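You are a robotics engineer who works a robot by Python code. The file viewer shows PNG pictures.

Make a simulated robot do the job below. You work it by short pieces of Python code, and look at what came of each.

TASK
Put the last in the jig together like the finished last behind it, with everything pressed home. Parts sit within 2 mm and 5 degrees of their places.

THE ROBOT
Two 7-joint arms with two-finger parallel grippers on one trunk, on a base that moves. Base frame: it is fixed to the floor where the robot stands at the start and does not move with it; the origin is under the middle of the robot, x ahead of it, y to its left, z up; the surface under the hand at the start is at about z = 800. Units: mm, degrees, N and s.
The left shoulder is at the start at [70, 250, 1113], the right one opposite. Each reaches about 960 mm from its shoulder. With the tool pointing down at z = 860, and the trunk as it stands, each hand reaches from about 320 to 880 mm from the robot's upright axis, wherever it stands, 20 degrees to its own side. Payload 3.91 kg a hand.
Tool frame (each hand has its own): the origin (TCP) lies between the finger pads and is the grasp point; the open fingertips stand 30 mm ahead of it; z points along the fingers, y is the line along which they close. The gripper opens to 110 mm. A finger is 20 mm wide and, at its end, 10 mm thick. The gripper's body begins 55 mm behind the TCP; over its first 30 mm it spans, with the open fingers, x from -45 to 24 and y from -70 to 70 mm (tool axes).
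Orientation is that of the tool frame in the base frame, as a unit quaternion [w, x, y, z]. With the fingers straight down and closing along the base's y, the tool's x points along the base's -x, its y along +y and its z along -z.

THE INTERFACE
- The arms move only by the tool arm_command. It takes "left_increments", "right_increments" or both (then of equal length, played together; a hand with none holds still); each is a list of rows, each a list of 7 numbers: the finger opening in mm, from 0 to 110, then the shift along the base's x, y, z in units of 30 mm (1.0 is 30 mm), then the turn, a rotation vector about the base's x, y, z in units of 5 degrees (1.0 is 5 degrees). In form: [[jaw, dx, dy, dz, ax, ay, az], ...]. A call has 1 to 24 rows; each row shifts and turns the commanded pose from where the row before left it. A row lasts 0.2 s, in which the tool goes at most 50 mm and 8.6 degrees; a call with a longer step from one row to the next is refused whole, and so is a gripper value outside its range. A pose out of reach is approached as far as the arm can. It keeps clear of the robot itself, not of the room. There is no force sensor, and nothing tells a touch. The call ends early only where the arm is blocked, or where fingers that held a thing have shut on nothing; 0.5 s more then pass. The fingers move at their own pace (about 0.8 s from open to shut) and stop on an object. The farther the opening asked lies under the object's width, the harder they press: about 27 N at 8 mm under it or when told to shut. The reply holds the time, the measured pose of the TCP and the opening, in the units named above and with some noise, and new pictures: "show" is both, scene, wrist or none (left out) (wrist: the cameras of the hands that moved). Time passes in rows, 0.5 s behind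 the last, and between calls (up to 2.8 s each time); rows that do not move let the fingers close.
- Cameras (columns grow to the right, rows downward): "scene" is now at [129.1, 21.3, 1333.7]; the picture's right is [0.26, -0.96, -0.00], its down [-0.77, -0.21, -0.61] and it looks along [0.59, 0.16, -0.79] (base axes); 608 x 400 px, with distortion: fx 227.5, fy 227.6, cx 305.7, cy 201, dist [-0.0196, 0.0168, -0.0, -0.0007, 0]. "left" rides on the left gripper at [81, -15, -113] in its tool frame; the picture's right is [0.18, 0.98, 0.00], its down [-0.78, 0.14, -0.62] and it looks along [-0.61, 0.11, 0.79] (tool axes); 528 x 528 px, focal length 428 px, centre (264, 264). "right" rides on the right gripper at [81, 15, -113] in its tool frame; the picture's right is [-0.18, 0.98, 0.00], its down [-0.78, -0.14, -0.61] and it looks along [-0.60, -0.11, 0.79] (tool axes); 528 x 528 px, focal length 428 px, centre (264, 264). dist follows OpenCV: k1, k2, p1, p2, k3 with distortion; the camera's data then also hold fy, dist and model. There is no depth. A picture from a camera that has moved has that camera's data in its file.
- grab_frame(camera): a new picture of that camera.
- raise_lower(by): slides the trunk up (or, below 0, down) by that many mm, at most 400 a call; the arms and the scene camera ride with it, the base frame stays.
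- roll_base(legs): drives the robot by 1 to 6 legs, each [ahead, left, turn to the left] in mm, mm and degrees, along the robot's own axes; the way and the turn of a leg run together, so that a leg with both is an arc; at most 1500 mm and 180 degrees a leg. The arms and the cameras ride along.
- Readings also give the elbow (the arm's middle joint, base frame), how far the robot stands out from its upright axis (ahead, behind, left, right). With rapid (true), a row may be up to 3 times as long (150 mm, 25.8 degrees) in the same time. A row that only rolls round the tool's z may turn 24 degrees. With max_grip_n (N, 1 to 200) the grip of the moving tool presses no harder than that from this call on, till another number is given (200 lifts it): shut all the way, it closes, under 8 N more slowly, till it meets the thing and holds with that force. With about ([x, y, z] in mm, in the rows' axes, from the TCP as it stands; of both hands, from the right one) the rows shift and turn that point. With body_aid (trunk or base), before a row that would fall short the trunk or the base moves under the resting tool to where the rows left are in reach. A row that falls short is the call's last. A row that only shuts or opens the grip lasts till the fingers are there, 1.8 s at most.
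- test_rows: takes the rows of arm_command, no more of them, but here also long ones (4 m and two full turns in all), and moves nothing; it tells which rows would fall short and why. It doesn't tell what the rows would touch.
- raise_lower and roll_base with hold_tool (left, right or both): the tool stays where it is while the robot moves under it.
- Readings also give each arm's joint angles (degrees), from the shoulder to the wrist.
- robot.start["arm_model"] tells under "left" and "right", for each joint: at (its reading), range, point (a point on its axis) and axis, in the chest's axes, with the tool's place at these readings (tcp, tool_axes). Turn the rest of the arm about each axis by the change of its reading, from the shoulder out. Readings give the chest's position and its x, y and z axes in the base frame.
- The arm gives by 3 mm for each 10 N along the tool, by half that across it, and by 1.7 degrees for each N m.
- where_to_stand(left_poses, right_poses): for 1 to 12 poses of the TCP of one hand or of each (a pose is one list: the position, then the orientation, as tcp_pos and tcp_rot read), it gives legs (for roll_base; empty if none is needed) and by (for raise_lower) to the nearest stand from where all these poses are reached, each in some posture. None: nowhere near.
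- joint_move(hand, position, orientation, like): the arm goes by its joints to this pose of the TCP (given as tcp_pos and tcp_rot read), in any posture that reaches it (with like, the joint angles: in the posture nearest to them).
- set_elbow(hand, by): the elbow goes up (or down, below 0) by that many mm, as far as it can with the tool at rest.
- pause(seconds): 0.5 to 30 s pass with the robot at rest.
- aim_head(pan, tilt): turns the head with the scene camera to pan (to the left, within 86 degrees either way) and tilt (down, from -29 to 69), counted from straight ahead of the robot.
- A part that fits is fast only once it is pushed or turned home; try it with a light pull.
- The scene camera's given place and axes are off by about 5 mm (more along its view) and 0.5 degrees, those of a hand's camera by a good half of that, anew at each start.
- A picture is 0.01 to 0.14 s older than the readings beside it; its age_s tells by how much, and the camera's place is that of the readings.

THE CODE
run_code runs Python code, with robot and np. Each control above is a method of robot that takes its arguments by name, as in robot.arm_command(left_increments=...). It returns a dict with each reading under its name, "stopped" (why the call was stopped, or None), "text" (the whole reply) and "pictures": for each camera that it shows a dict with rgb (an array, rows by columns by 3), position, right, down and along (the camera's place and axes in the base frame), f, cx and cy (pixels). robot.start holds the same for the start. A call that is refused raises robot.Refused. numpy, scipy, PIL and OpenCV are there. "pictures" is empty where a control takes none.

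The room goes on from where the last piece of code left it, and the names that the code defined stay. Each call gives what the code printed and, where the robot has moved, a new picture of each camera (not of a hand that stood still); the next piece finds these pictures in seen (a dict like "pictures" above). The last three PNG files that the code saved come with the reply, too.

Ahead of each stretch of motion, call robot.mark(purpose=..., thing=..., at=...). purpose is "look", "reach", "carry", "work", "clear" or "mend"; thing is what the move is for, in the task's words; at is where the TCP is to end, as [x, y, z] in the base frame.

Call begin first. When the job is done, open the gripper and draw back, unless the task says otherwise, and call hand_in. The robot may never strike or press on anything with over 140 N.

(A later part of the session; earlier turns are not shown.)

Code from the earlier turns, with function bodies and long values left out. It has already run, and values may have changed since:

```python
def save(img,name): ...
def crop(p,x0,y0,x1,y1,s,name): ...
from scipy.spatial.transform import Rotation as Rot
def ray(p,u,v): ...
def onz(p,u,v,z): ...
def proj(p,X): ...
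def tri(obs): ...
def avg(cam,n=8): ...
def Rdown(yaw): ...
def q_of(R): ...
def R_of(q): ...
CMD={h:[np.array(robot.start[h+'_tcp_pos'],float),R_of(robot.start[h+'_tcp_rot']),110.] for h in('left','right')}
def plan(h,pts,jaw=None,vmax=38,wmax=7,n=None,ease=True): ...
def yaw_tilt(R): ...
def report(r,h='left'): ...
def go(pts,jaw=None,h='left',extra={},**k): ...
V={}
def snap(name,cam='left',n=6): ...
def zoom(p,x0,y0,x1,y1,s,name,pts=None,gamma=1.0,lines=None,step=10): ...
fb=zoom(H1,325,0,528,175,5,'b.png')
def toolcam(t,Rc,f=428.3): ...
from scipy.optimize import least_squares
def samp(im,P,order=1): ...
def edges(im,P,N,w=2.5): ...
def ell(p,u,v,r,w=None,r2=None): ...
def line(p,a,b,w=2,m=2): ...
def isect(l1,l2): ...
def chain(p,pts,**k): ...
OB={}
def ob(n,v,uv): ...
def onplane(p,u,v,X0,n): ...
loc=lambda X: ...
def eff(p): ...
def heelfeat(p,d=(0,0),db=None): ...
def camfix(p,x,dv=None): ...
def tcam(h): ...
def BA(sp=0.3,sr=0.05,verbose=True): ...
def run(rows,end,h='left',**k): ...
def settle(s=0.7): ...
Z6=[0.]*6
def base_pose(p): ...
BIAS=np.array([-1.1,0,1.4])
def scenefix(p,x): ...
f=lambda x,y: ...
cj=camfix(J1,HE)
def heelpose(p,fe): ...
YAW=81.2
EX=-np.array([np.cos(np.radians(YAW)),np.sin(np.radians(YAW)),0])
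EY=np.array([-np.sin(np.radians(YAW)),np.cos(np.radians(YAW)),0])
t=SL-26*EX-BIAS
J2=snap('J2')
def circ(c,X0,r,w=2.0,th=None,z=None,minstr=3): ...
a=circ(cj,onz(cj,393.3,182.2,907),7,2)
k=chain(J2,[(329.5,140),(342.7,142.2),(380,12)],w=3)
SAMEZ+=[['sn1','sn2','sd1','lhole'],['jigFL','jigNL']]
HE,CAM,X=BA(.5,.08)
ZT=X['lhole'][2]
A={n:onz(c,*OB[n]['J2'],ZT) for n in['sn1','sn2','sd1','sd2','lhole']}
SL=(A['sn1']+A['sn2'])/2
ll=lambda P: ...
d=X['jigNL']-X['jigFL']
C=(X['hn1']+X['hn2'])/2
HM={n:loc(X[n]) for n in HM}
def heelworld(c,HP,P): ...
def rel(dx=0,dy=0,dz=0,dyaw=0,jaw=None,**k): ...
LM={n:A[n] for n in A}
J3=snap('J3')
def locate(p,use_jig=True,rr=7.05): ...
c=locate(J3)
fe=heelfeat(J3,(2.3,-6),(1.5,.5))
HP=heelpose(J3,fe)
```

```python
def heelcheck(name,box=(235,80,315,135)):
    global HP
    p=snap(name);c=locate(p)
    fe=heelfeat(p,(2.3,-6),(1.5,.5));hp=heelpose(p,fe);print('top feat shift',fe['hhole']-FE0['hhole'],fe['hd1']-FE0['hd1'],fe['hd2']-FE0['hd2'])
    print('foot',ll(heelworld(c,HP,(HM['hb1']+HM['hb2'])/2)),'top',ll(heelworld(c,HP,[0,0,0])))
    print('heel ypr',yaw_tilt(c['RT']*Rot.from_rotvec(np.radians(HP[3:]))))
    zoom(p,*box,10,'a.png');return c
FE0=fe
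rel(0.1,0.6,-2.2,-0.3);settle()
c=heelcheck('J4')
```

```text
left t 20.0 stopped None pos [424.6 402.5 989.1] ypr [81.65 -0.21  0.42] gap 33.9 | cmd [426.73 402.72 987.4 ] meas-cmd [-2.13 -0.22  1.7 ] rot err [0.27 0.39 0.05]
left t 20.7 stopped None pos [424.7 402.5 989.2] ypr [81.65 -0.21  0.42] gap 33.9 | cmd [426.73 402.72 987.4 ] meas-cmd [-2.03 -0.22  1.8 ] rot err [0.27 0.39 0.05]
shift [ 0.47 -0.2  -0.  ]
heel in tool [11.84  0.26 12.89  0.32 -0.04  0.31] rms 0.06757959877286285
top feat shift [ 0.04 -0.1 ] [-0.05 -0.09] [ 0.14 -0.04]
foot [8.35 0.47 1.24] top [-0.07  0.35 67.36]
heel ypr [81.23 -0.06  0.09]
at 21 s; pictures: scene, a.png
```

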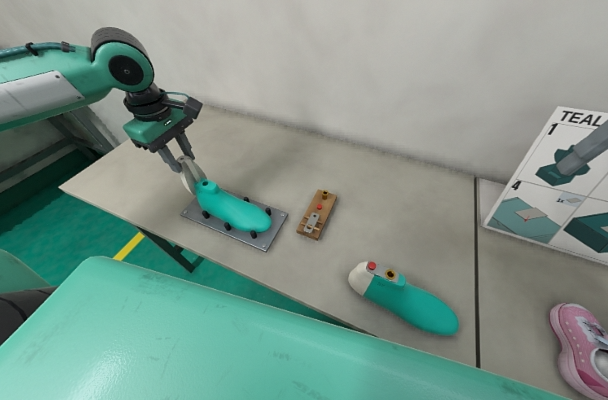

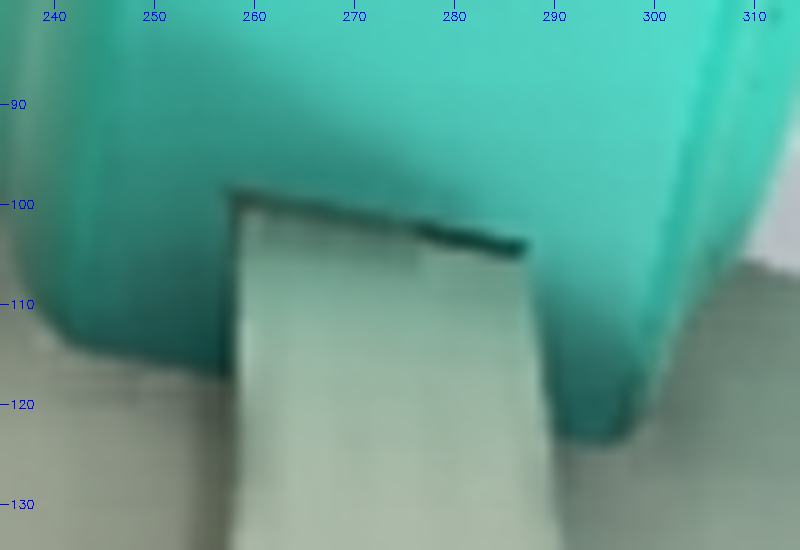

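```python
robot.mark(purpose='work',thing='heel of the last',at=[426,403,921])
p0,r0,_=CMD['left']
go([(p0-0.25*EY+0.1*EX+[0,0,-.5],r0),(p0-0.25*EY+0.1*EX+[0,0,-7],r0)],vmax=2.5);settle()
c=heelcheck('J5',(235,85,315,145))
```

```text
left t 21.7 stopped None pos [426.4 402.7 981.8] ypr [81.65 -0.21  0.42] gap 33.9 | cmd [426.96 402.58 980.4 ] meas-cmd [-0.56  0.12  1.4 ] rot err [0.27 0.39 0.05]
left t 22.4 stopped None pos [426.3 402.7 982. ] ypr [81.65 -0.21  0.42] gap 33.9 | cmd [426.96 402.58 980.4 ] meas-cmd [-0.66  0.12  1.6 ] rot err [0.27 0.39 0.05]
shift [ 0.5  -0.64 -0.  ]
heel in tool [11.84  0.28 12.96  0.32 -0.04  0.19] rms 0.21492746235526922
top feat shift [ 0.06 -0.17] [-0.03 -0.17] [ 0.14 -0.09]
foot [ 8.34 -0.21 -5.78] top [-0.05 -0.35 60.34]
heel ypr [81.26 -0.08  0.11]
at 22 s; pictures: scene, left, a.png
```

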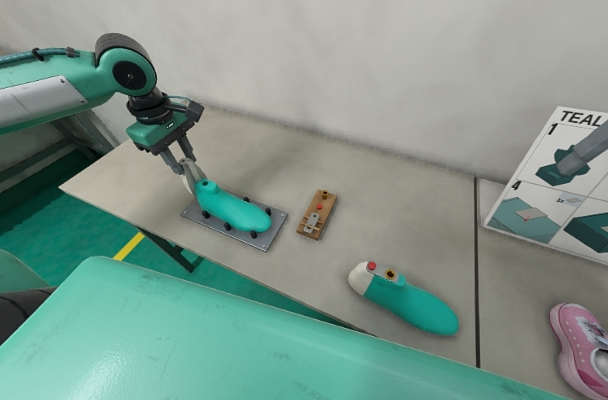

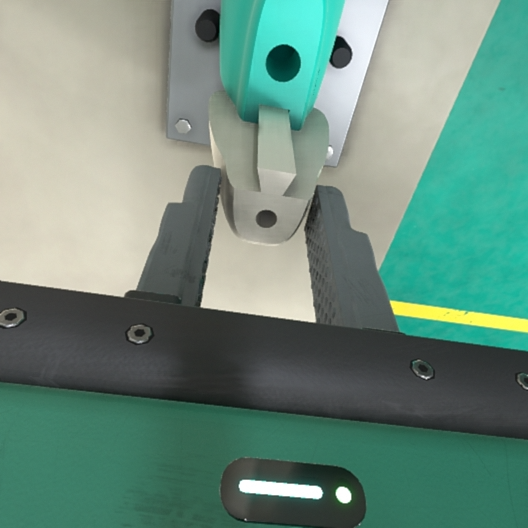

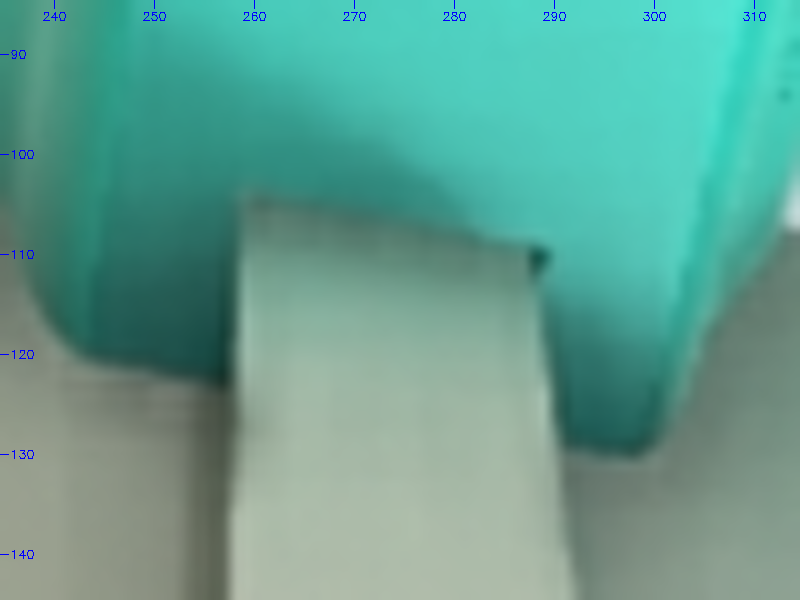

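```python
rel(0,0.15,-60.5,vmax=7);settle()
p=snap('J6');c=locate(p)
hh=circ(c,SL-9.75*EX,3.5,4);print(hh,ll(hh[0]),hh[2]-FE0['hhole'])
print('top',ll(heelworld(c,HP,[0,0,0])))
zoom(p,200,90,350,260,6,'a.png')
```

```text
left t 24.7 stopped None pos [425.6 402.3 922.2] ypr [81.56 -0.24  0.1 ] gap 33.9 | cmd [426.81 402.6  919.9 ] meas-cmd [-1.21 -0.3   2.3 ] rot err [ 0.25  0.06 -0.04]
left t 25.4 stopped None pos [425.6 402.3 922.2] ypr [81.56 -0.24  0.1 ] gap 33.9 | cmd [426.81 402.6  919.9 ] meas-cmd [-1.21 -0.3   2.3 ] rot err [ 0.25  0.06 -0.04]
shift [ 0.3  -0.08 -0.  ]
(array([426.29, 399.99, 909.18]), np.float64(3.589040006156872), array([265.78, 218.77])) [-9.85 -0.22  0.  ] [-0.03  0.17]
top [-0.23 -0.19 -0.34]
at 25 s; pictures: scene, left, a.png
```

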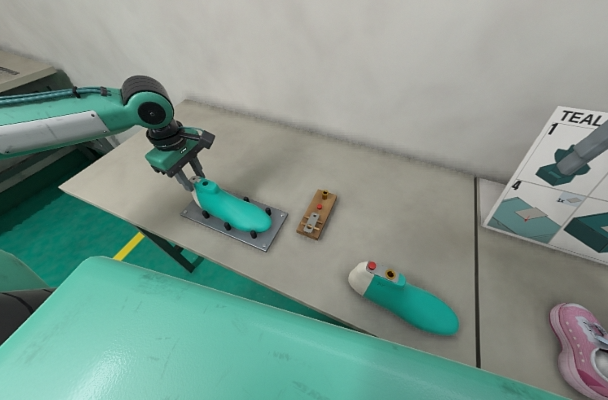

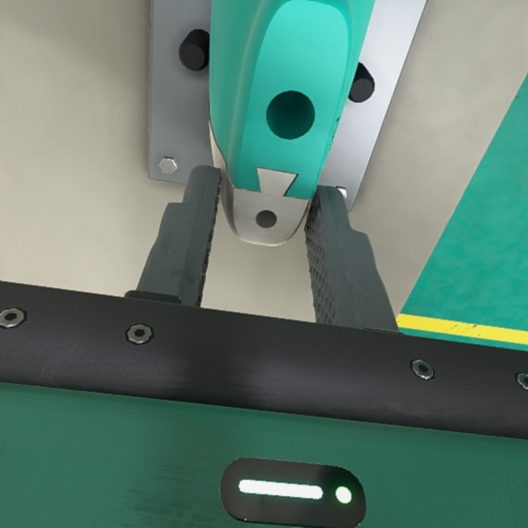

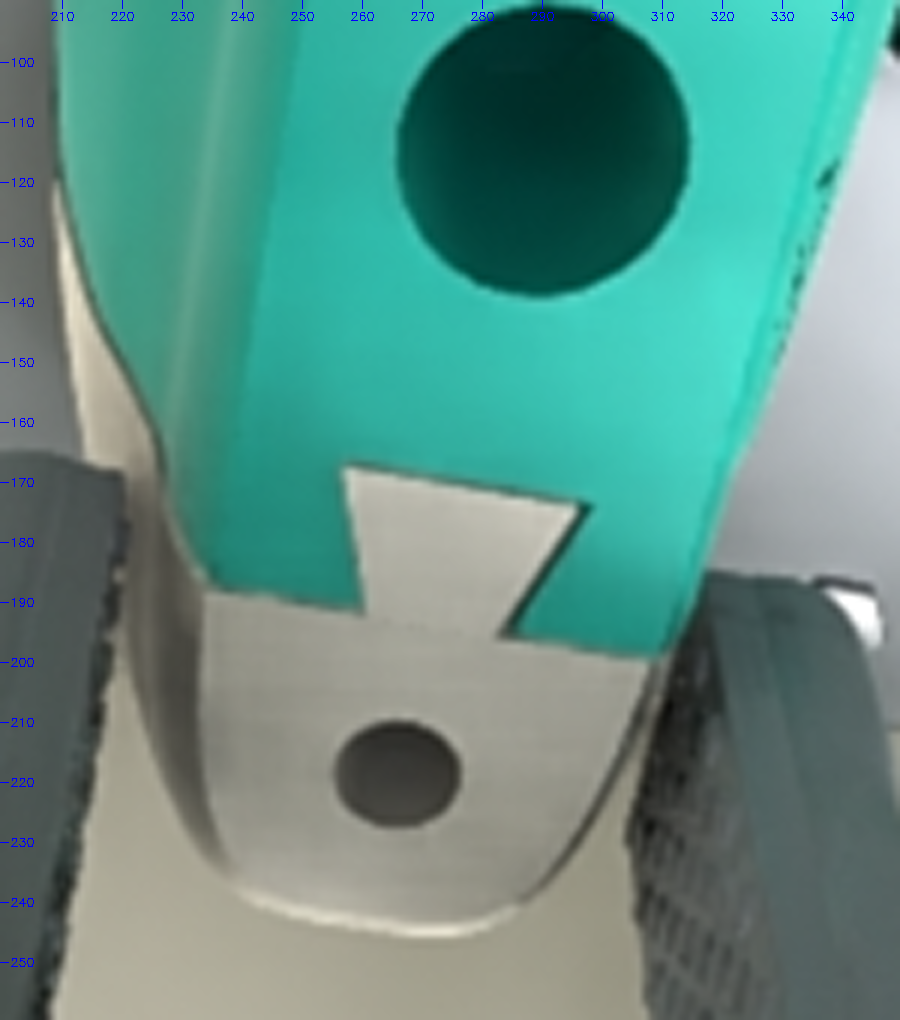

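```python
ob('lhole','J6',circ(c,LM['lhole'],7.05,3)[2]);print(circ(c,LM['lhole'],7.05,3))
rel(0,0.1,-8,vmax=4)
p=snap('J7');p['loaded']=True;c=locate(p)
hh=circ(c,SL-9.75*EX,3.5,4);print(hh,ll(hh[0]),hh[2]-FE0['hhole'],circ(c,LM['lhole'],7.05,3))
zoom(p,200,90,350,260,6,'a.png')
```

```text
(array([420.53, 364.56, 909.18]), np.float64(7.0505247337303905), array([290.  , 115.44]))
left t 26.3 stopped None pos [425.7 401.6 921.5] ypr [81.56 -0.15  0.17] gap 33.9 | cmd [426.71 402.62 911.9 ] meas-cmd [-1.01 -1.02  9.6 ] rot err [ 0.17  0.15 -0.04]
shift [ 0.08  0.6  -0.  ]
(array([426.37, 399.59, 909.18]), np.float64(3.587392427138168), array([265.86, 218.63])) [-9.47 -0.36  0.  ] [0.05 0.03] (array([420.53, 364.56, 909.18]), np.float64(7.0864570581028445), array([290.35, 116.31]))
at 26 s; pictures: scene, a.png
```

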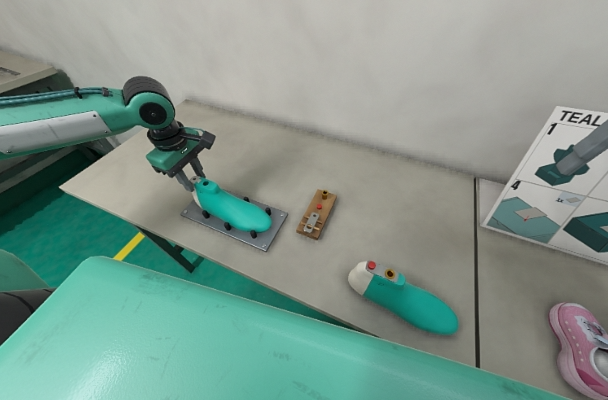

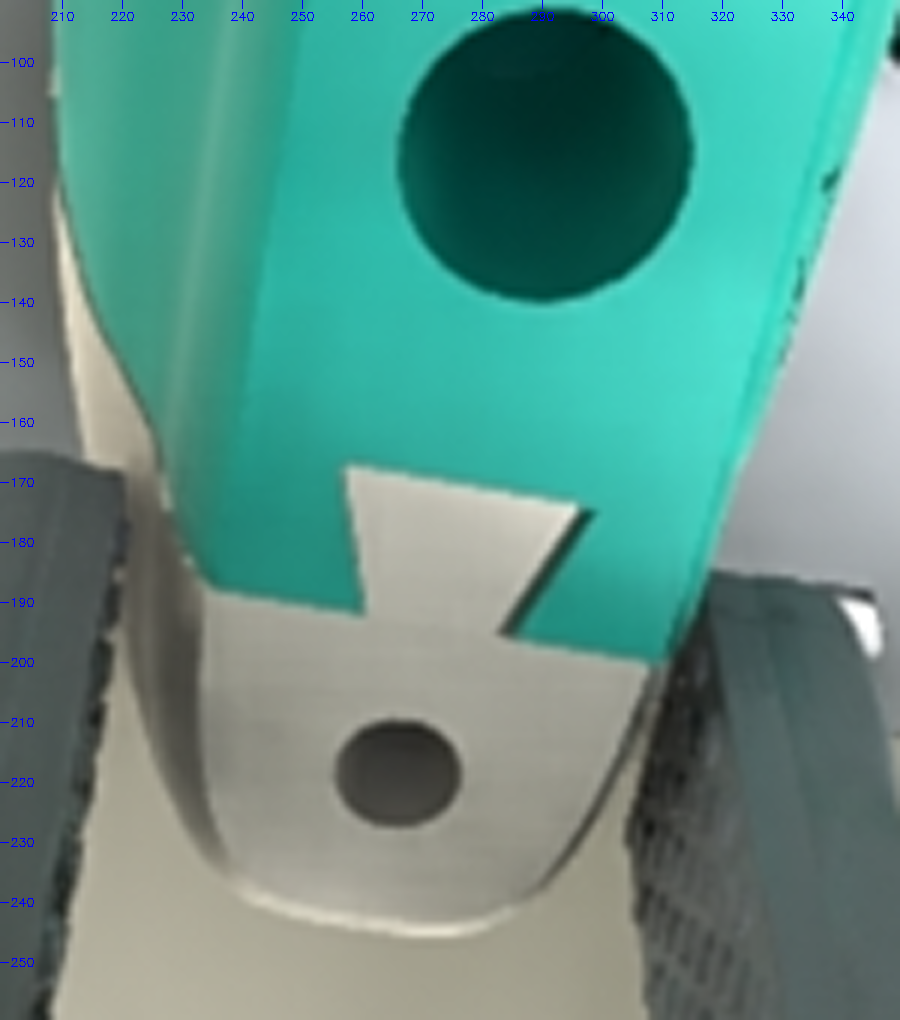

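```python
rel(0,0.1,9.3,vmax=5)
p=snap('J8');p['loaded']=True;c=locate(p)
hh=circ(c,SL-9.75*EX,3.5,4);print(hh,ll(hh[0]),hh[2]-FE0['hhole'],circ(c,LM['lhole'],7.05,3))
for v in('J6','J7','J8'): print(chain(V[v],[(150.5,90),(149,178),(183,184)],w=3))
zoom(p,200,90,350,260,6,'a.png')
```

```text
left t 27.4 stopped None pos [424.7 401.3 922.2] ypr [81.56 -0.24  0.1 ] gap 33.9 | cmd [426.61 402.63 921.2 ] meas-cmd [-1.91 -1.33  1.  ] rot err [ 0.25  0.06 -0.04]
shift [ 0.45  1.1  -0.  ]
(array([426.2 , 401.37, 909.18]), np.float64(3.627947603186832), array([265.81, 218.66])) [-11.2    0.09   0.  ] [-0.01  0.07] (array([420.53, 364.56, 909.18]), np.float64(7.06012326983881), array([289.78, 111.66]))
[array([147.63, 179.09])]
[array([147.11, 180.43])]
[array([147.91, 178.03])]
at 27 s; pictures: scene, a.png
```

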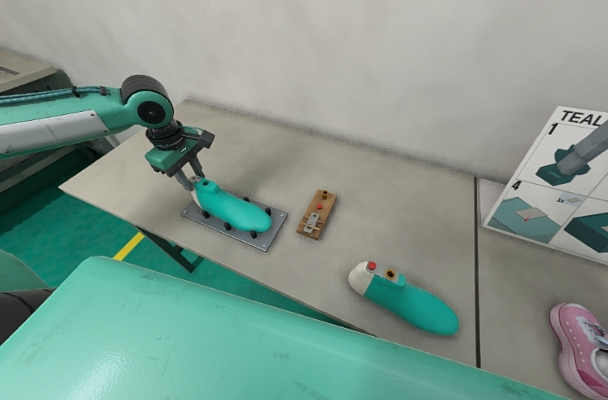

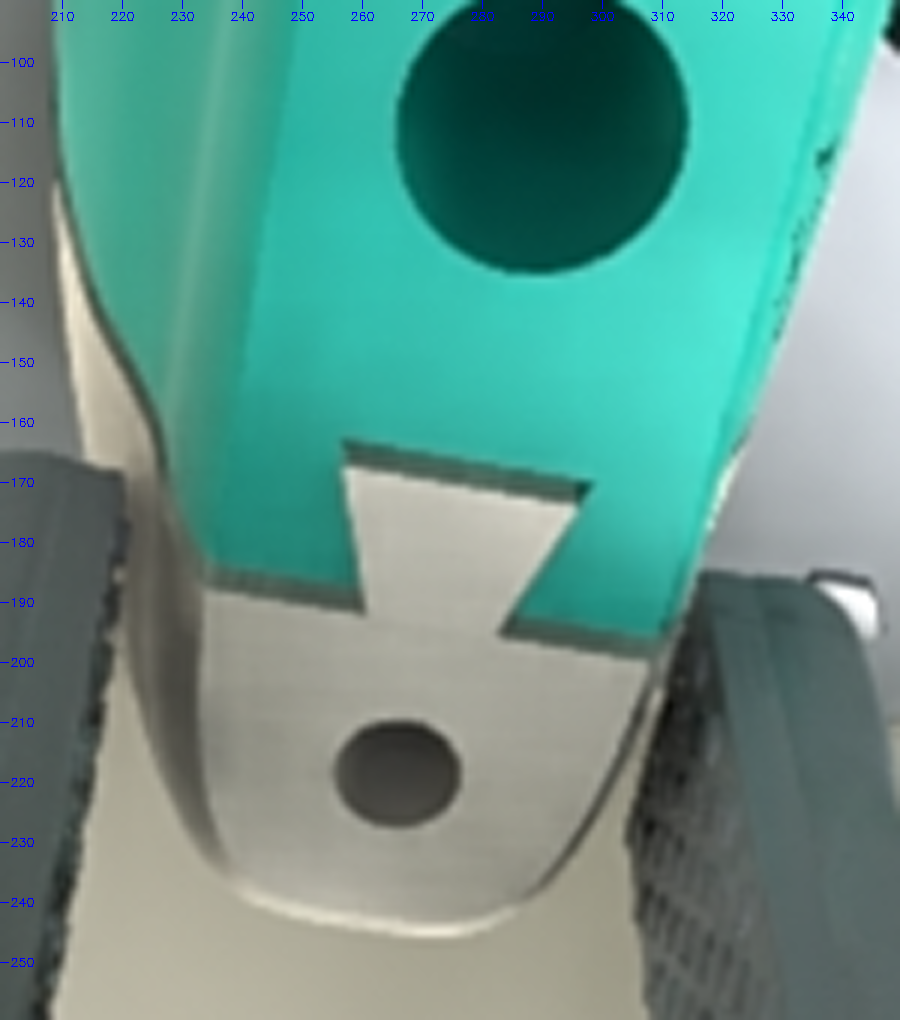

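```python
rel(0.2,0,-16,vmax=5)
p=snap('J9');p['loaded']=True;c=locate(p)
hh=circ(c,SL-9.75*EX,3.5,4);print(hh,ll(hh[0]),hh[2]-FE0['hhole'],circ(c,LM['lhole'],7.05,3))
print(chain(p,[(150.5,90),(149,178),(183,184)],w=3))
zoom(p,200,90,350,260,6,'a.png')
```

```text
left t 28.6 stopped None pos [426.  403.3 920.4] ypr [81.49 -0.09 -0.07] gap 33.9 | cmd [426.58 402.44 905.2 ] meas-cmd [-0.58  0.86 15.2 ] rot err [ 0.07 -0.09 -0.11]
shift [-0.36  0.11 -0.  ]
(array([426.23, 399.46, 909.18]), np.float64(3.5924847319545106), array([265.67, 218.18])) [-9.32 -0.24  0.  ] [-0.14 -0.41] (array([420.53, 364.56, 909.18]), np.float64(7.050005803582542), array([289.67, 115.32]))
[array([147.35, 179.11])]
at 29 s; pictures: scene, a.png
```

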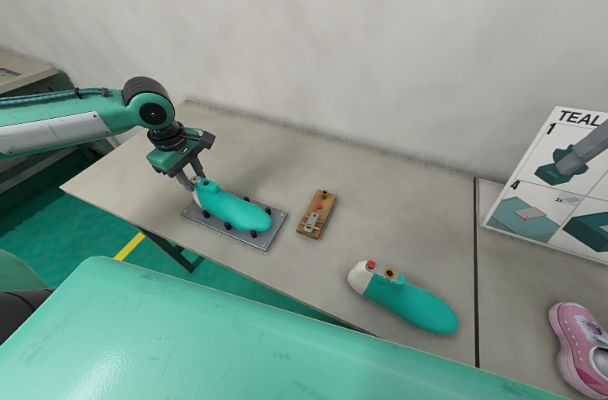

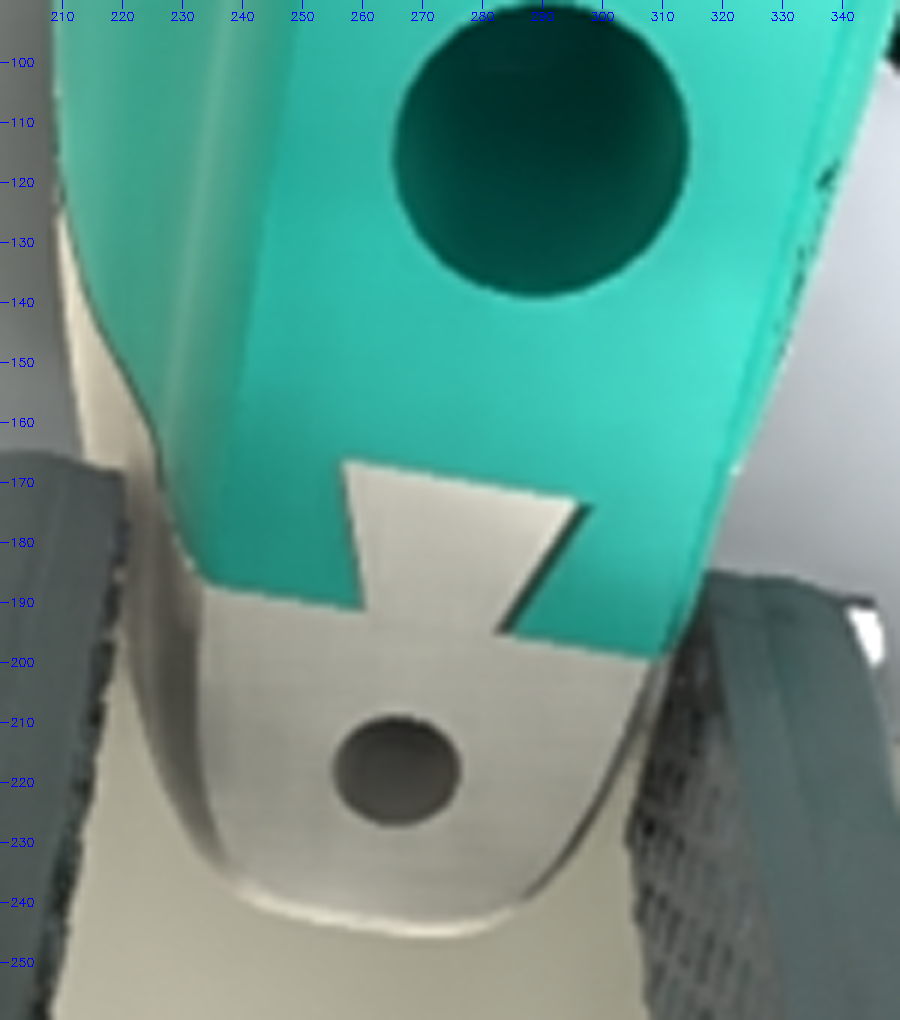

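```python
c=CAM['H1'];zp=X['psmall'][2]
b=circ(c,onz(c,496,32.5,zp),7,2);s_=circ(c,X['psmall'],3.6,2);print(b,s_,np.linalg.norm(b[0]-s_[0]))
ob('pbig','H1',b[2])
px=(b[0]-s_[0])/np.linalg.norm(b[0]-s_[0]);py=np.array([px[1],-px[0],0]);print(np.degrees(np.arctan2(-px[1],-px[0])))
lp=lambda P:np.array([(P-s_[0])@px,(P-s_[0])@py])
for n,q,z in [('side',(700,200),zp),('side',(800,300),zp),('end',(592,385),zp),('end',(958,80),zp),('railA',(592,177),zp-2),('railA',(622,153),zp-2),('railA',(765,420),zp-2),('railA',(793,397),zp-2),('railB',(722,57),zp-2),('railB',(750,35),zp-2),('railB',(893,318),zp-2),('railB',(918,297),zp-2)]:
    print(n,lp(onz(c,*fb(*q),z)))
print(circ(c,X['thim'],9,2),circ(c,X['pin'],7,2))
c=CAM['G1'];print(circ(c,X['thim'],9,2),circ(c,X['pin'],7,2))
```

```text
(array([417.11,  98.01, 823.75]), np.float64(7.317112393039256), array([495.89,  32.53])) (array([452.6 ,  92.62, 823.75]), np.float64(3.778477031045091), array([453.84,  68.97])) 35.897250713571424
-8.644548731476972
side [ 16.94 -12.77]
side [20.41 11.3 ]
end [-9.1  -1.18]
end [51.85  0.41]
railA [  7.48 -26.7 ]
railA [ 12.42 -26.27]
railA [ 7.68 24.84]
railA [12.64 24.86]
railB [ 29.53 -26.78]
railB [ 33.86 -26.35]
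railB [29.64 25.37]
railB [33.86 25.32]
(array([525.89,  81.75, 836.81]), np.float64(9.560458433324063), array([381.78, 140.34])) (array([486.25,  87.69, 824.37]), np.float64(6.783615386379385), array([417.8 , 100.88]))
(array([525.85,  82.03, 836.81]), np.float64(9.423373324083943), array([446.06, 296.92])) (array([486.31,  87.5 , 824.37]), np.float64(6.615624593859411), array([508.39, 259.48]))
at 29 s; pictures: none, as the robot has not moved
```

```python
robot.mark(purpose='clear',thing='heel of the last',at=[427,402,965])
rows,end=plan('left',[(CMD['left'][0]+[0,0,13],CMD['left'][1])],n=2,ease=False)
rows+=[[0.]+Z6,[48.]+Z6]
CMD['left']=[end[0],end[1],48.]
r2,end=plan('left',[(end[0]+[0,0,45],end[1])],vmax=30,n=2,ease=False)
run(rows+r2,end)
snap('J10')
PG=s_[0]-4*px
robot.mark(purpose='reach',thing='top plate',at=[PG[0],PG[1],850])
go([([432,350,985],Rdown(70)),([452,140,945],Rdown(5)),([PG[0]+1,PG[1],890],Rdown(-8.6))],jaw=42,vmax=36,wmax=7.5);settle()
P1=snap('P1');c=camfix(P1,HE)
zoom(P1,180,0,380,300,4,'a.png',pts=proj(c,[b[0],s_[0],X['pin'],X['thim']]))
```

```text
left t 30.6 stopped None pos [424.2 403.6 965.6] ypr [81.56  0.09  0.07] gap 48.1 | cmd [426.58 402.44 963.2 ] meas-cmd [-2.38  1.16  2.4 ] rot err [-0.07  0.09 -0.04]
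left t 33.8 stopped None pos [455.5  92.7 892.1] ypr [-8.49 -0.01 -0.11] gap 42.1 | cmd [457.55  92.02 890.  ] meas-cmd [-2.05  0.68  2.1 ] rot err [-0.11  0.01  0.11]
left t 34.5 stopped None pos [455.9  92.3 892.3] ypr [-8.49 -0.01 -0.11] gap 42.1 | cmd [457.55  92.02 890.  ] meas-cmd [-1.65  0.28  2.3 ] rot err [-0.11  0.01  0.11]
at 34 s; pictures: scene, left, a.png
```

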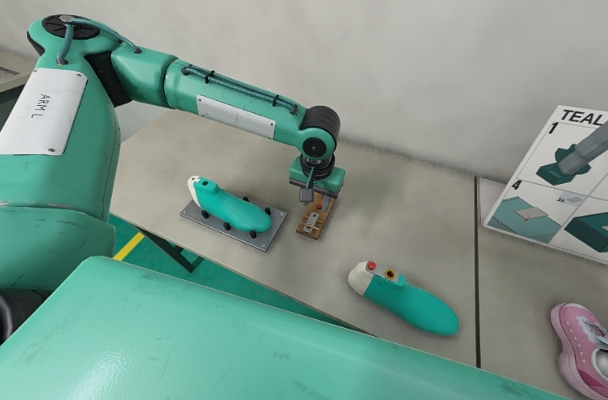

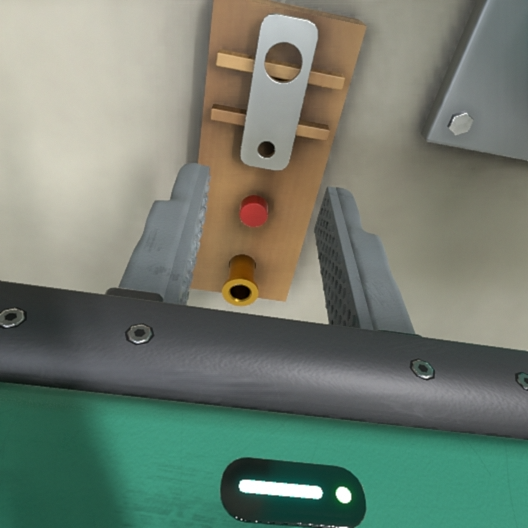

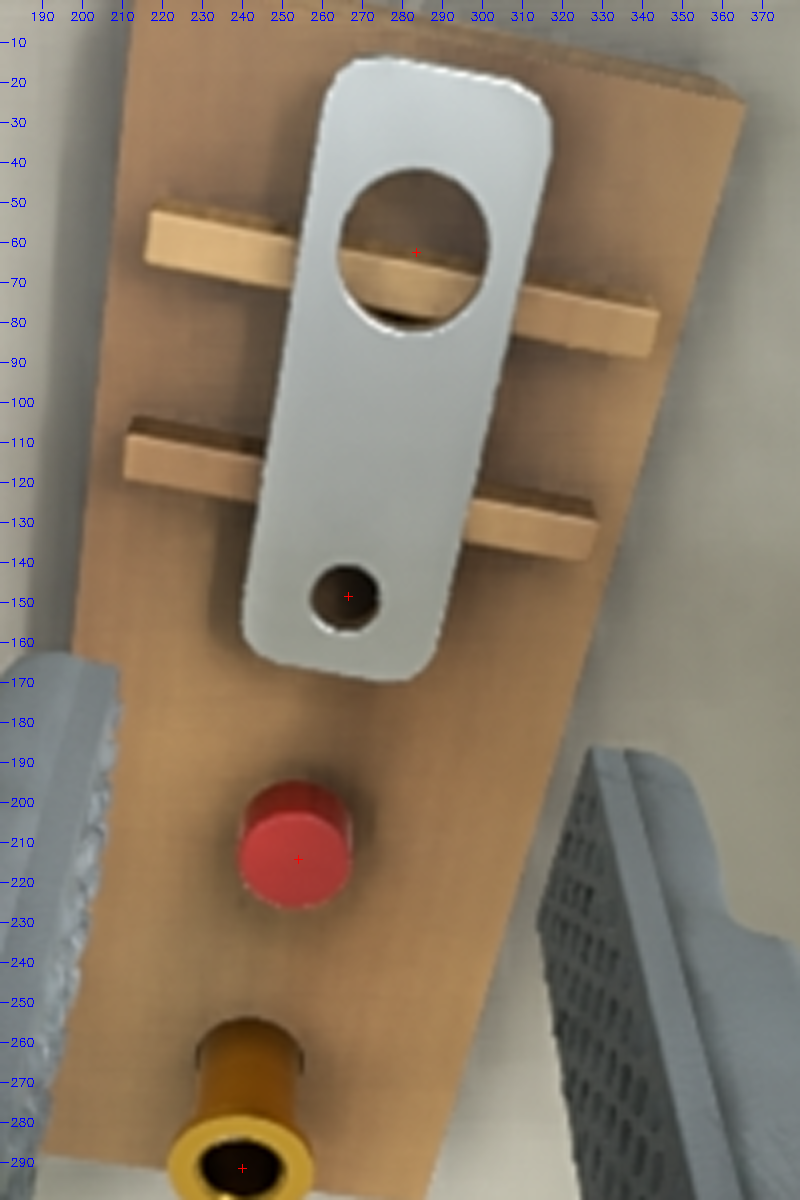

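```python
a=circ(c,b[0],7.3);print(a);ob('pbig','P1',a[2])
a=circ(c,s_[0],3.8);print(a);ob('psmall','P1',a[2])
a=circ(c,X['pin'],6.7);print(a);ob('pin','P1',a[2])
a=circ(c,X['thim'],9.4);print(a);ob('thim','P1',a[2])
ob('trayFL','P1',chain(P1,[(260,297.5),(285.5,300),(303,240)])[0])
ob('rA1','P1',(210.6,107.7));ob('rA2','P1',(209.9,118.6));ob('rA3','P1',(329.2,129.3));ob('rA4','P1',(326.3,139.6))
ob('rB1','P1',(216.2,51.7));ob('rB2','P1',(215.3,64.4));ob('rB3','P1',(344,77.2));ob('rB4','P1',(340.8,89))
for n,q in dict(rA1=(622,153),rA2=(592,177),rA3=(793,397),rA4=(765,420),rB1=(750,35),rB2=(722,57),rB3=(918,297),rB4=(893,318)).items(): print(n,tri([(CAM['H1'],*fb(*q)),(c,*OB[n]['P1'])]))
J10=V['J10'];cj=locate(J10);a=circ(cj,LM['lhole'],7.05);print(a);ob('lhole','J10',a[2]);a=circ(cj,SL-9.7*EX,3.6);print(a,ll(a[0]))
HE,CAM,X=BA(.5,.08)
print([ (v,CAM[v]['T']-V[v]['cmd'][0]) for v in CAM])
zoom(P1,200,95,340,185,8,'a.png');zoom(J10,200,0,350,200,5,'b.png')
```

```text
(array([417.09,  97.78, 823.75]), np.float64(7.397333007341821), array([283.  ,  62.52]))
(array([452.8 ,  92.37, 823.75]), np.float64(3.8075940941609736), array([265.97, 149.13]))
(array([486.49,  87.35, 824.37]), np.float64(6.829527173096147), array([253.3 , 214.92]))
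(array([526.34,  81.23, 836.81]), np.float64(9.483597984611333), array([239.72, 292.43]))
rA1 (array([436.29,  68.51, 821.59]), [array([ 0. , -0.1]), array([0.1, 0.2])])
rA2 (array([441.14,  67.82, 820.66]), [array([-0. ,  0.1]), array([-0.1, -0.1])])
rA3 (array([443.85, 119.47, 821.2 ]), [array([0. , 0.1]), array([-0.1, -0.1])])
rA4 (array([448.7 , 118.87, 820.79]), [array([0., 0.]), array([-0., -0.])])
rB1 (array([414.86,  71.73, 821.16]), [array([ 0.1, -0.4]), array([0.4, 0.7])])
rB2 (array([419.3 ,  70.99, 820.84]), [array([-0. ,  0.1]), array([-0.1, -0.1])])
rB3 (array([422.65, 123.06, 820.78]), [array([ 0. , -0.3]), array([0.4, 0.5])])
rB4 (array([426.99, 122.22, 821.42]), [array([ 0. , -0.2]), array([0.2, 0.2])])
shift [ 0.57  0.35 -0.  ]
(array([420.53, 364.56, 909.18]), np.float64(7.033553807524513), array([283.04,  73.07]))
(array([426.29, 401.  , 909.18]), np.float64(3.519604354049256), array([264.18, 164.43])) [-10.85  -0.07   0.  ]
cost 14.3 handeye [-2.14  1.14  0.87  0.34 -0.09  0.01 -0.12 -0.44  0.33 -0.2 ] sd [0.52 0.31 1.06 0.09 0.12 0.07 0.91 0.09 0.2  0.92]
G1 [ 0.13 -0.22 -0.21 -0.02 -0.01 -0.  ] rms 0.03 {}
H1 [-0.23 -0.14 -0.24 -0.04  0.07  0.  ] rms 0.17 {}
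H2 [ 0.06  0.05  0.21  0.04 -0.03  0.01] rms 0.09 {}
H3 [ 0.04  0.23  0.41  0.01 -0.   -0.  ] rms 0.08 {}
J1 [-0.12  0.04  0.19  0.02  0.03  0.02] rms 0.22 {}
J10 [ 0.31  0.25  0.05  0.01 -0.01  0.  ] rms 0.03 {}
J2 [-0.25 -0.02 -0.15  0.01 -0.01 -0.02] rms 0.12 {}
J6 [ 0.05 -0.15 -0.05  0.   -0.    0.  ] rms 0.01 {}
L0 [ 0.08 -0.17  0.01 -0.03 -0.01  0.01] rms 0.03 {}
P1 [-0.08  0.12 -0.19  0.02  0.   -0.01] rms 0.09 {}
hn2 [556.13 -64.81 898.35]; hd2 [552.11 -72.67 898.33]; hd1 [543.18 -63.63 898.35]; hn1 [551.12 -59.61 898.29]; hhole [560.55 -55.39 898.33]; psmall [452.55  92.5  823.85]; hb2 [552.04 -72.69 832.3 ]; hb1 [543.11 -63.66 832.28]; trayFL [552.86 107.68 813.78]; thim [525.66  81.31 837.08]; pin [486.13  87.5  824.6 ]; sn2 [428.34 389.42 909.36]; sd1 [416.36 382.7  909.41]; sn1 [420.26 390.63 909.36]; lhole [420.3  364.37 909.41]; jigNL [373.55 453.78 812.6 ]; jigFL [491.23 435.97 812.6 ]; pbig [416.95  97.93 823.57]; 
[('G1', array([-1.26,  0.57,  1.21])), ('H1', array([-1.5 ,  0.32,  1.47])), ('H2', array([-0.66, -0.45,  1.35])), ('H3', array([-0.83, -0.38,  1.81])), ('J1', array([-0.8 , -0.42,  1.7 ])), ('J10', array([-0.81,  0.38,  1.8 ])), ('J2', array([-0.94, -0.44,  1.46])), ('J6', array([-0.29, -0.43,  1.48])), ('L0', array([0.11, 0.13, 0.32])), ('P1', array([-1.38,  0.16,  1.64]))]
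at 34 s; pictures: a.png, b.png
```

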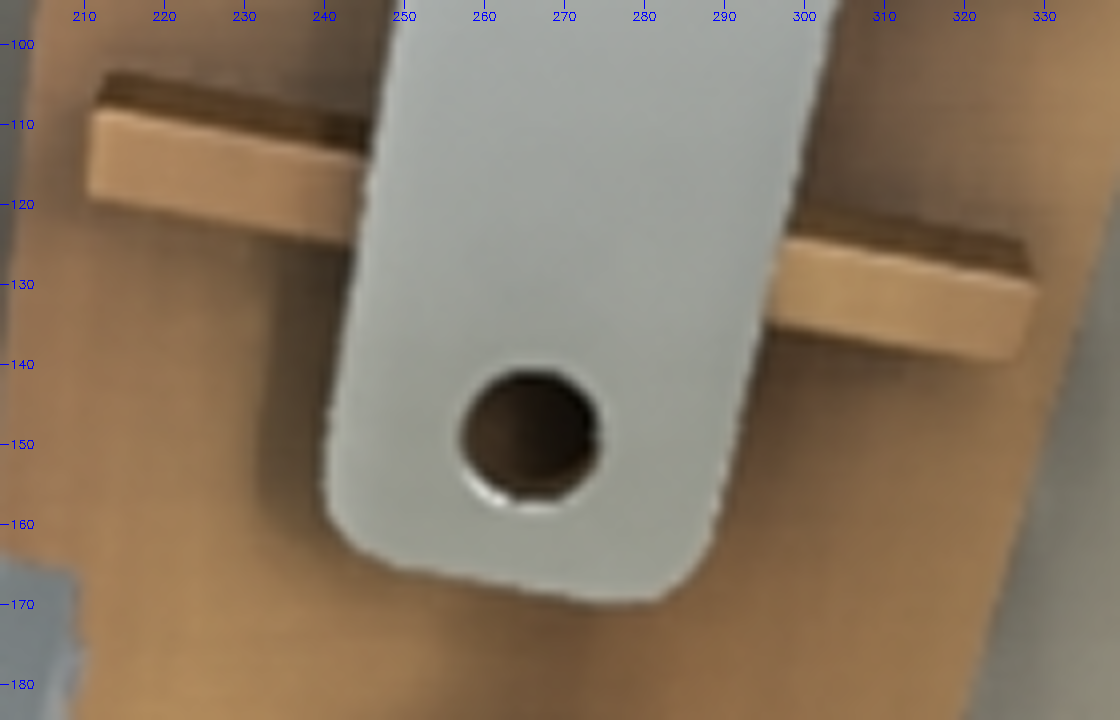

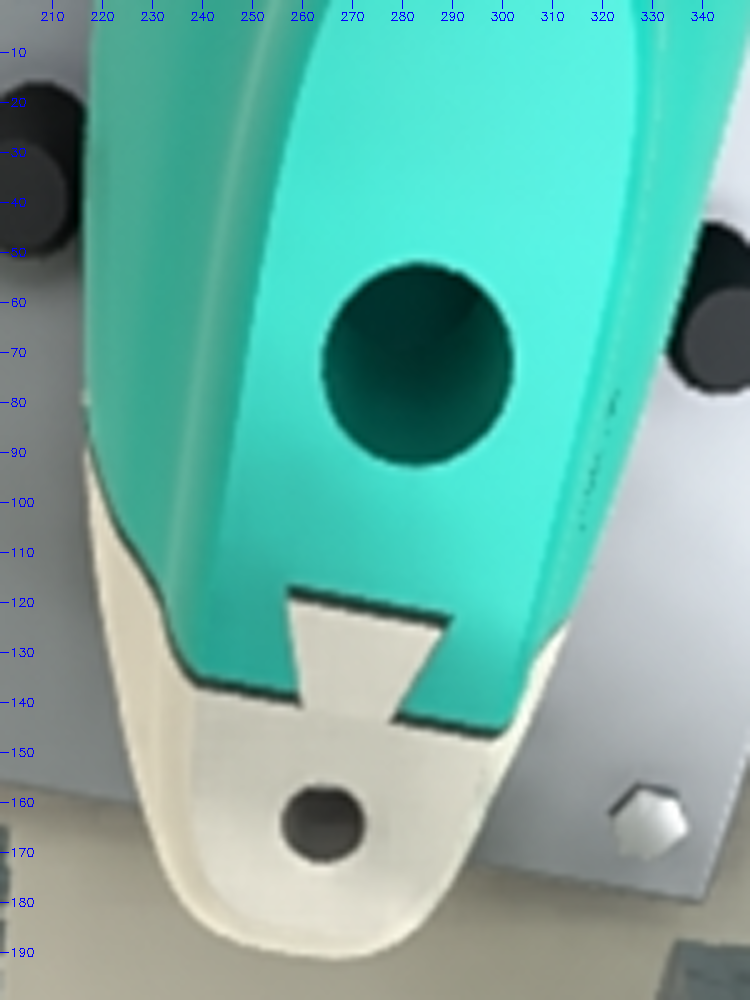

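```python
px=X['pbig']-X['psmall'];px[2]=0;PD=np.linalg.norm(px);px/=PD;py=np.array([px[1],-px[0],0]);pyaw=np.degrees(np.arctan2(-px[1],-px[0]));print(PD,pyaw)
tg=X['psmall']-4.2*px;tg[2]=849.6
cm=CMD['left'][0]+tg-CAM['P1']['T']
robot.mark(purpose='reach',thing='top plate',at=tg.tolist())
go([(cm,Rdown(pyaw))],jaw=33,vmax=16);settle()
P2=snap('P2');c=camfix(P2,HE)
for n,r_ in dict(pbig=7.4,psmall=3.8,pin=6.8).items():
    a=circ(c,X[n],r_,4);print(a);ob(n,'P2',a[2])
HE,CAM,X=BA(.5,.08,False);c=CAM['P2']
intool=lambda c,P:c['RT'].inv().apply(np.array(P)-c['T'])
print(intool(c,X['psmall']),intool(c,X['pbig']),X['psmall'])
zoom(P2,180,20,370,300,4,'a.png')
```

```text
36.00996419262731 -8.66289985178765
left t 35.6 stopped None pos [456.4  91.5 849.6] ypr [-8.49 -0.01 -0.11] gap 33.0 | cmd [458.08  91.71 847.96] meas-cmd [-1.68 -0.21  1.64] rot err [-0.11  0.01  0.17]
left t 36.3 stopped None pos [456.4  91.7 849.8] ypr [-8.49 -0.01 -0.11] gap 33.0 | cmd [458.08  91.71 847.96] meas-cmd [-1.68 -0.01  1.84] rot err [-0.11  0.01  0.17]
(array([416.73,  98.1 , 823.57]), np.float64(7.4176821281519585), array([288.5 ,  94.24]))
(array([452.37,  92.63, 823.85]), np.float64(3.8609668042520573), array([266.74, 195.54]))
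(array([485.97,  87.86, 824.6 ]), np.float64(6.821819674636486), array([252.08, 268.91]))
[ 4.21  0.16 25.08] [40.23  0.28 25.4 ] [452.51  92.54 823.81]
at 36 s; pictures: scene, left, a.png
```

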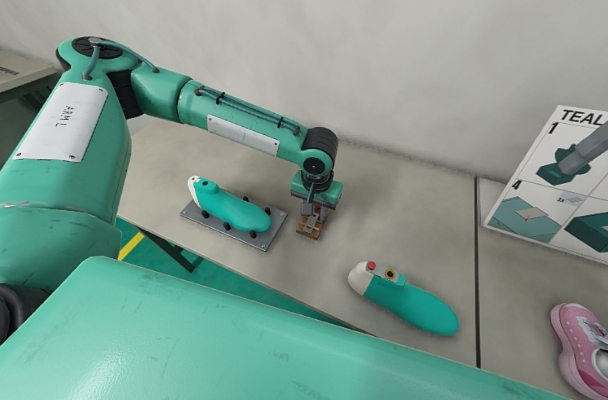

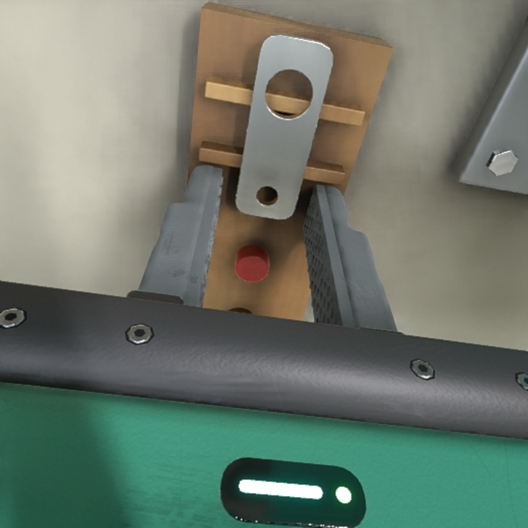

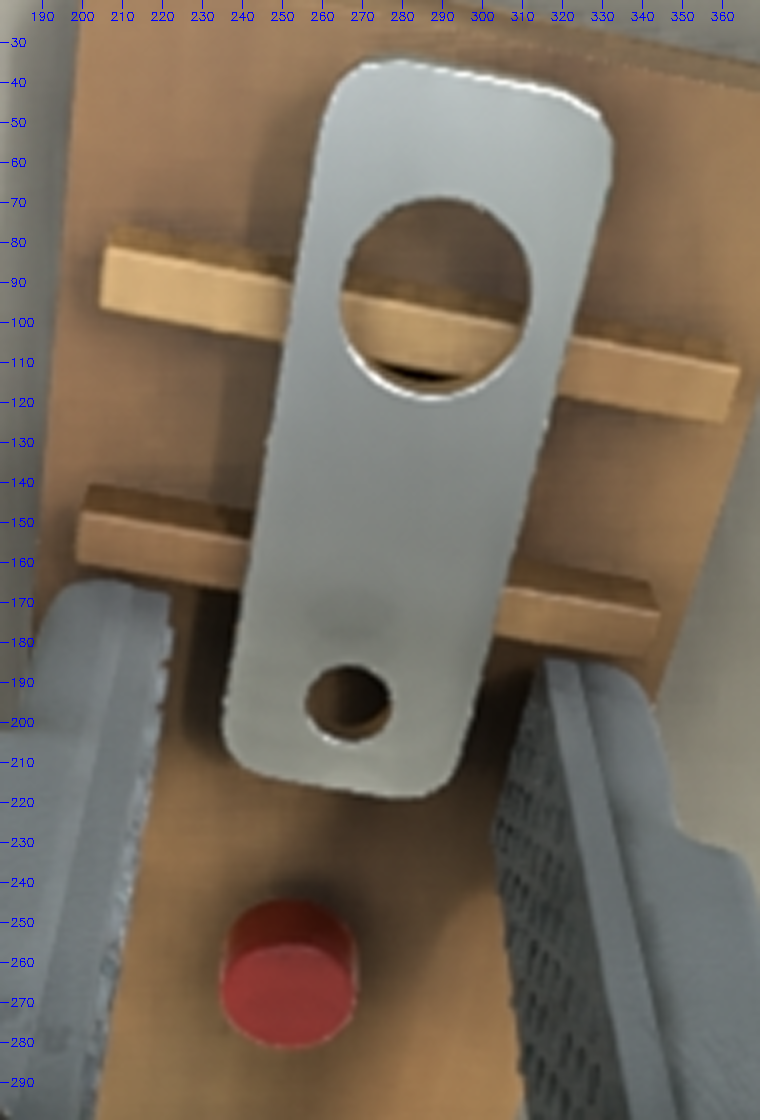

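```python
end=[CMD['left'][0],CMD['left'][1],0.]
run([[0.]+Z6,[0.]+Z6],end)
P3=snap('P3');c=camfix(P3,HE)
for n,r_ in dict(pbig=7.4,psmall=3.8,pin=6.8).items():
    a=circ(c,X[n],r_,4);print(a,a[2]-OB[n]['P2'])
zoom(P3,180,20,370,300,4,'a.png')
```

```text
left t 37.1 stopped None pos [456.2  90.3 850.4] ypr [-8.49 -0.01 -0.11] gap 21.4 | cmd [458.08  91.71 847.96] meas-cmd [-1.88 -1.41  2.44] rot err [-0.11  0.01  0.17]
(array([416.42,  97.33, 823.48]), np.float64(7.443088669970413), array([290.1 ,  94.05])) [ 1.6  -0.19]
(array([452.1 ,  91.38, 823.81]), np.float64(3.838770878894802), array([266.93, 195.2 ])) [ 0.19 -0.34]
(array([485.63,  87.22, 824.48]), np.float64(6.604698107901193), array([253.8 , 268.26])) [ 1.72 -0.66]
at 37 s; pictures: scene, left, a.png
```

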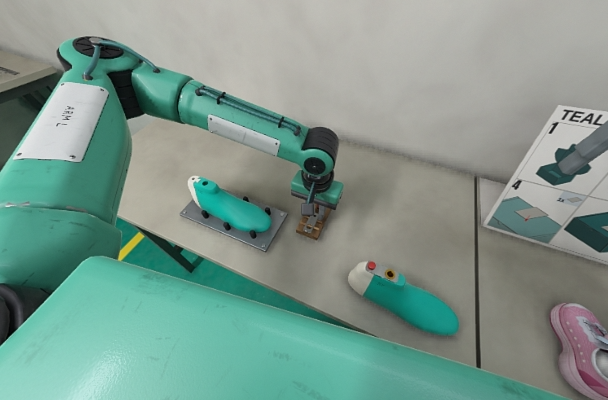

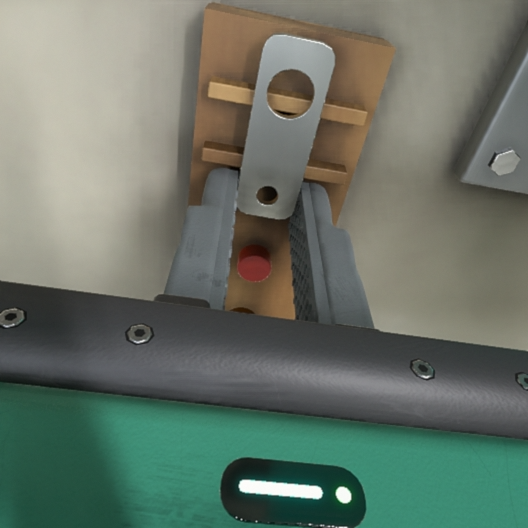

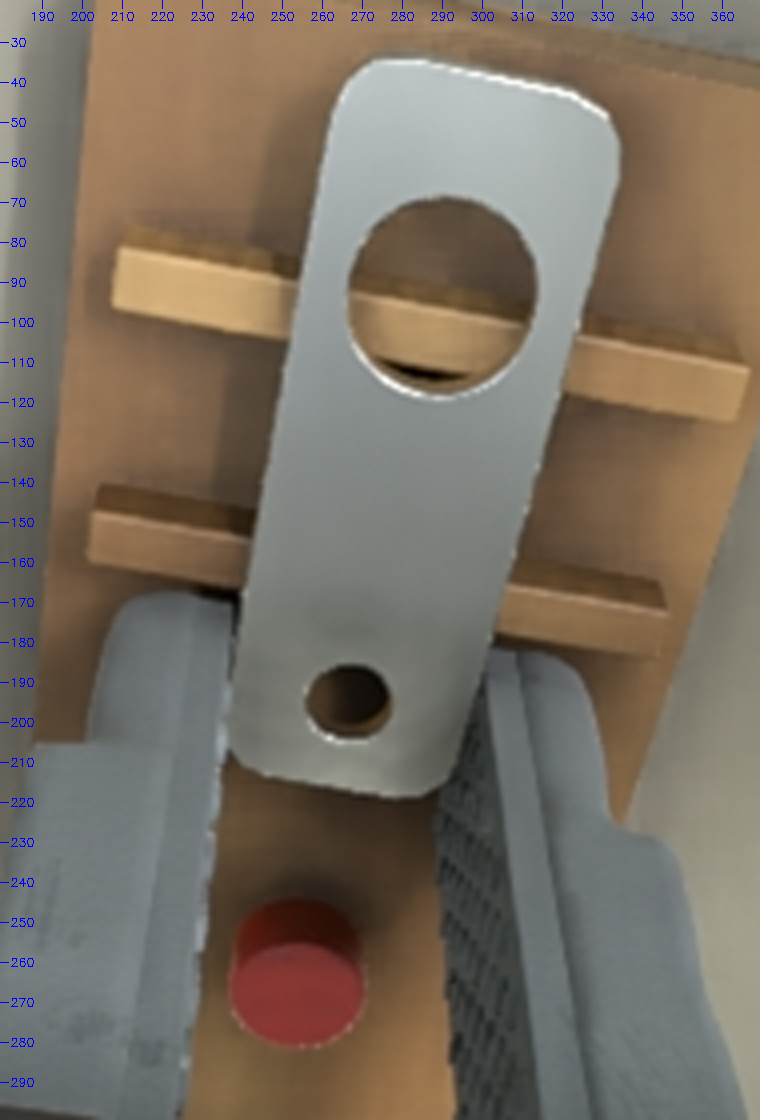

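```python
LM['lhole']=X['lhole'].copy();ZT=LM['lhole'][2];SL=LM['lhole']-26.05*EX
BIAS=np.array([-1.0,0,1.55])
t=LM['lhole']-40.6*EX-BIAS+[0,0,29.8]
robot.mark(purpose='carry',thing='top plate',at=(t+BIAS).tolist())
p0,r0,_=CMD['left']
go([(p0+[0,0,30],r0),([452,150,935],Rdown(12)),([432,340,975],Rdown(72)),(t+[0,0,28],Rdown(YAW+1.3)),(t+[0,0,7],Rdown(YAW+1.3))],vmax=32);settle()
P4=snap('P4');c=camfix(P4,HE)
zoom(P4,200,20,360,240,5,'a.png',pts=proj(c,[LM['lhole'],SL-10.85*EX]))
```

```text
left t 41.0 stopped None pos [426.1 405.2 945. ] ypr [82.78 -0.16  0.01] gap 21.4 | cmd [427.5  404.57 944.51] meas-cmd [-1.4   0.63  0.49] rot err [ 0.16 -0.01  0.28]
left t 41.7 stopped None pos [426.  405.2 945.1] ypr [82.71 -0.16  0.01] gap 21.4 | cmd [427.5  404.57 944.51] meas-cmd [-1.5   0.63  0.59] rot err [ 0.16 -0.01  0.21]
at 42 s; pictures: scene, left, a.png
```

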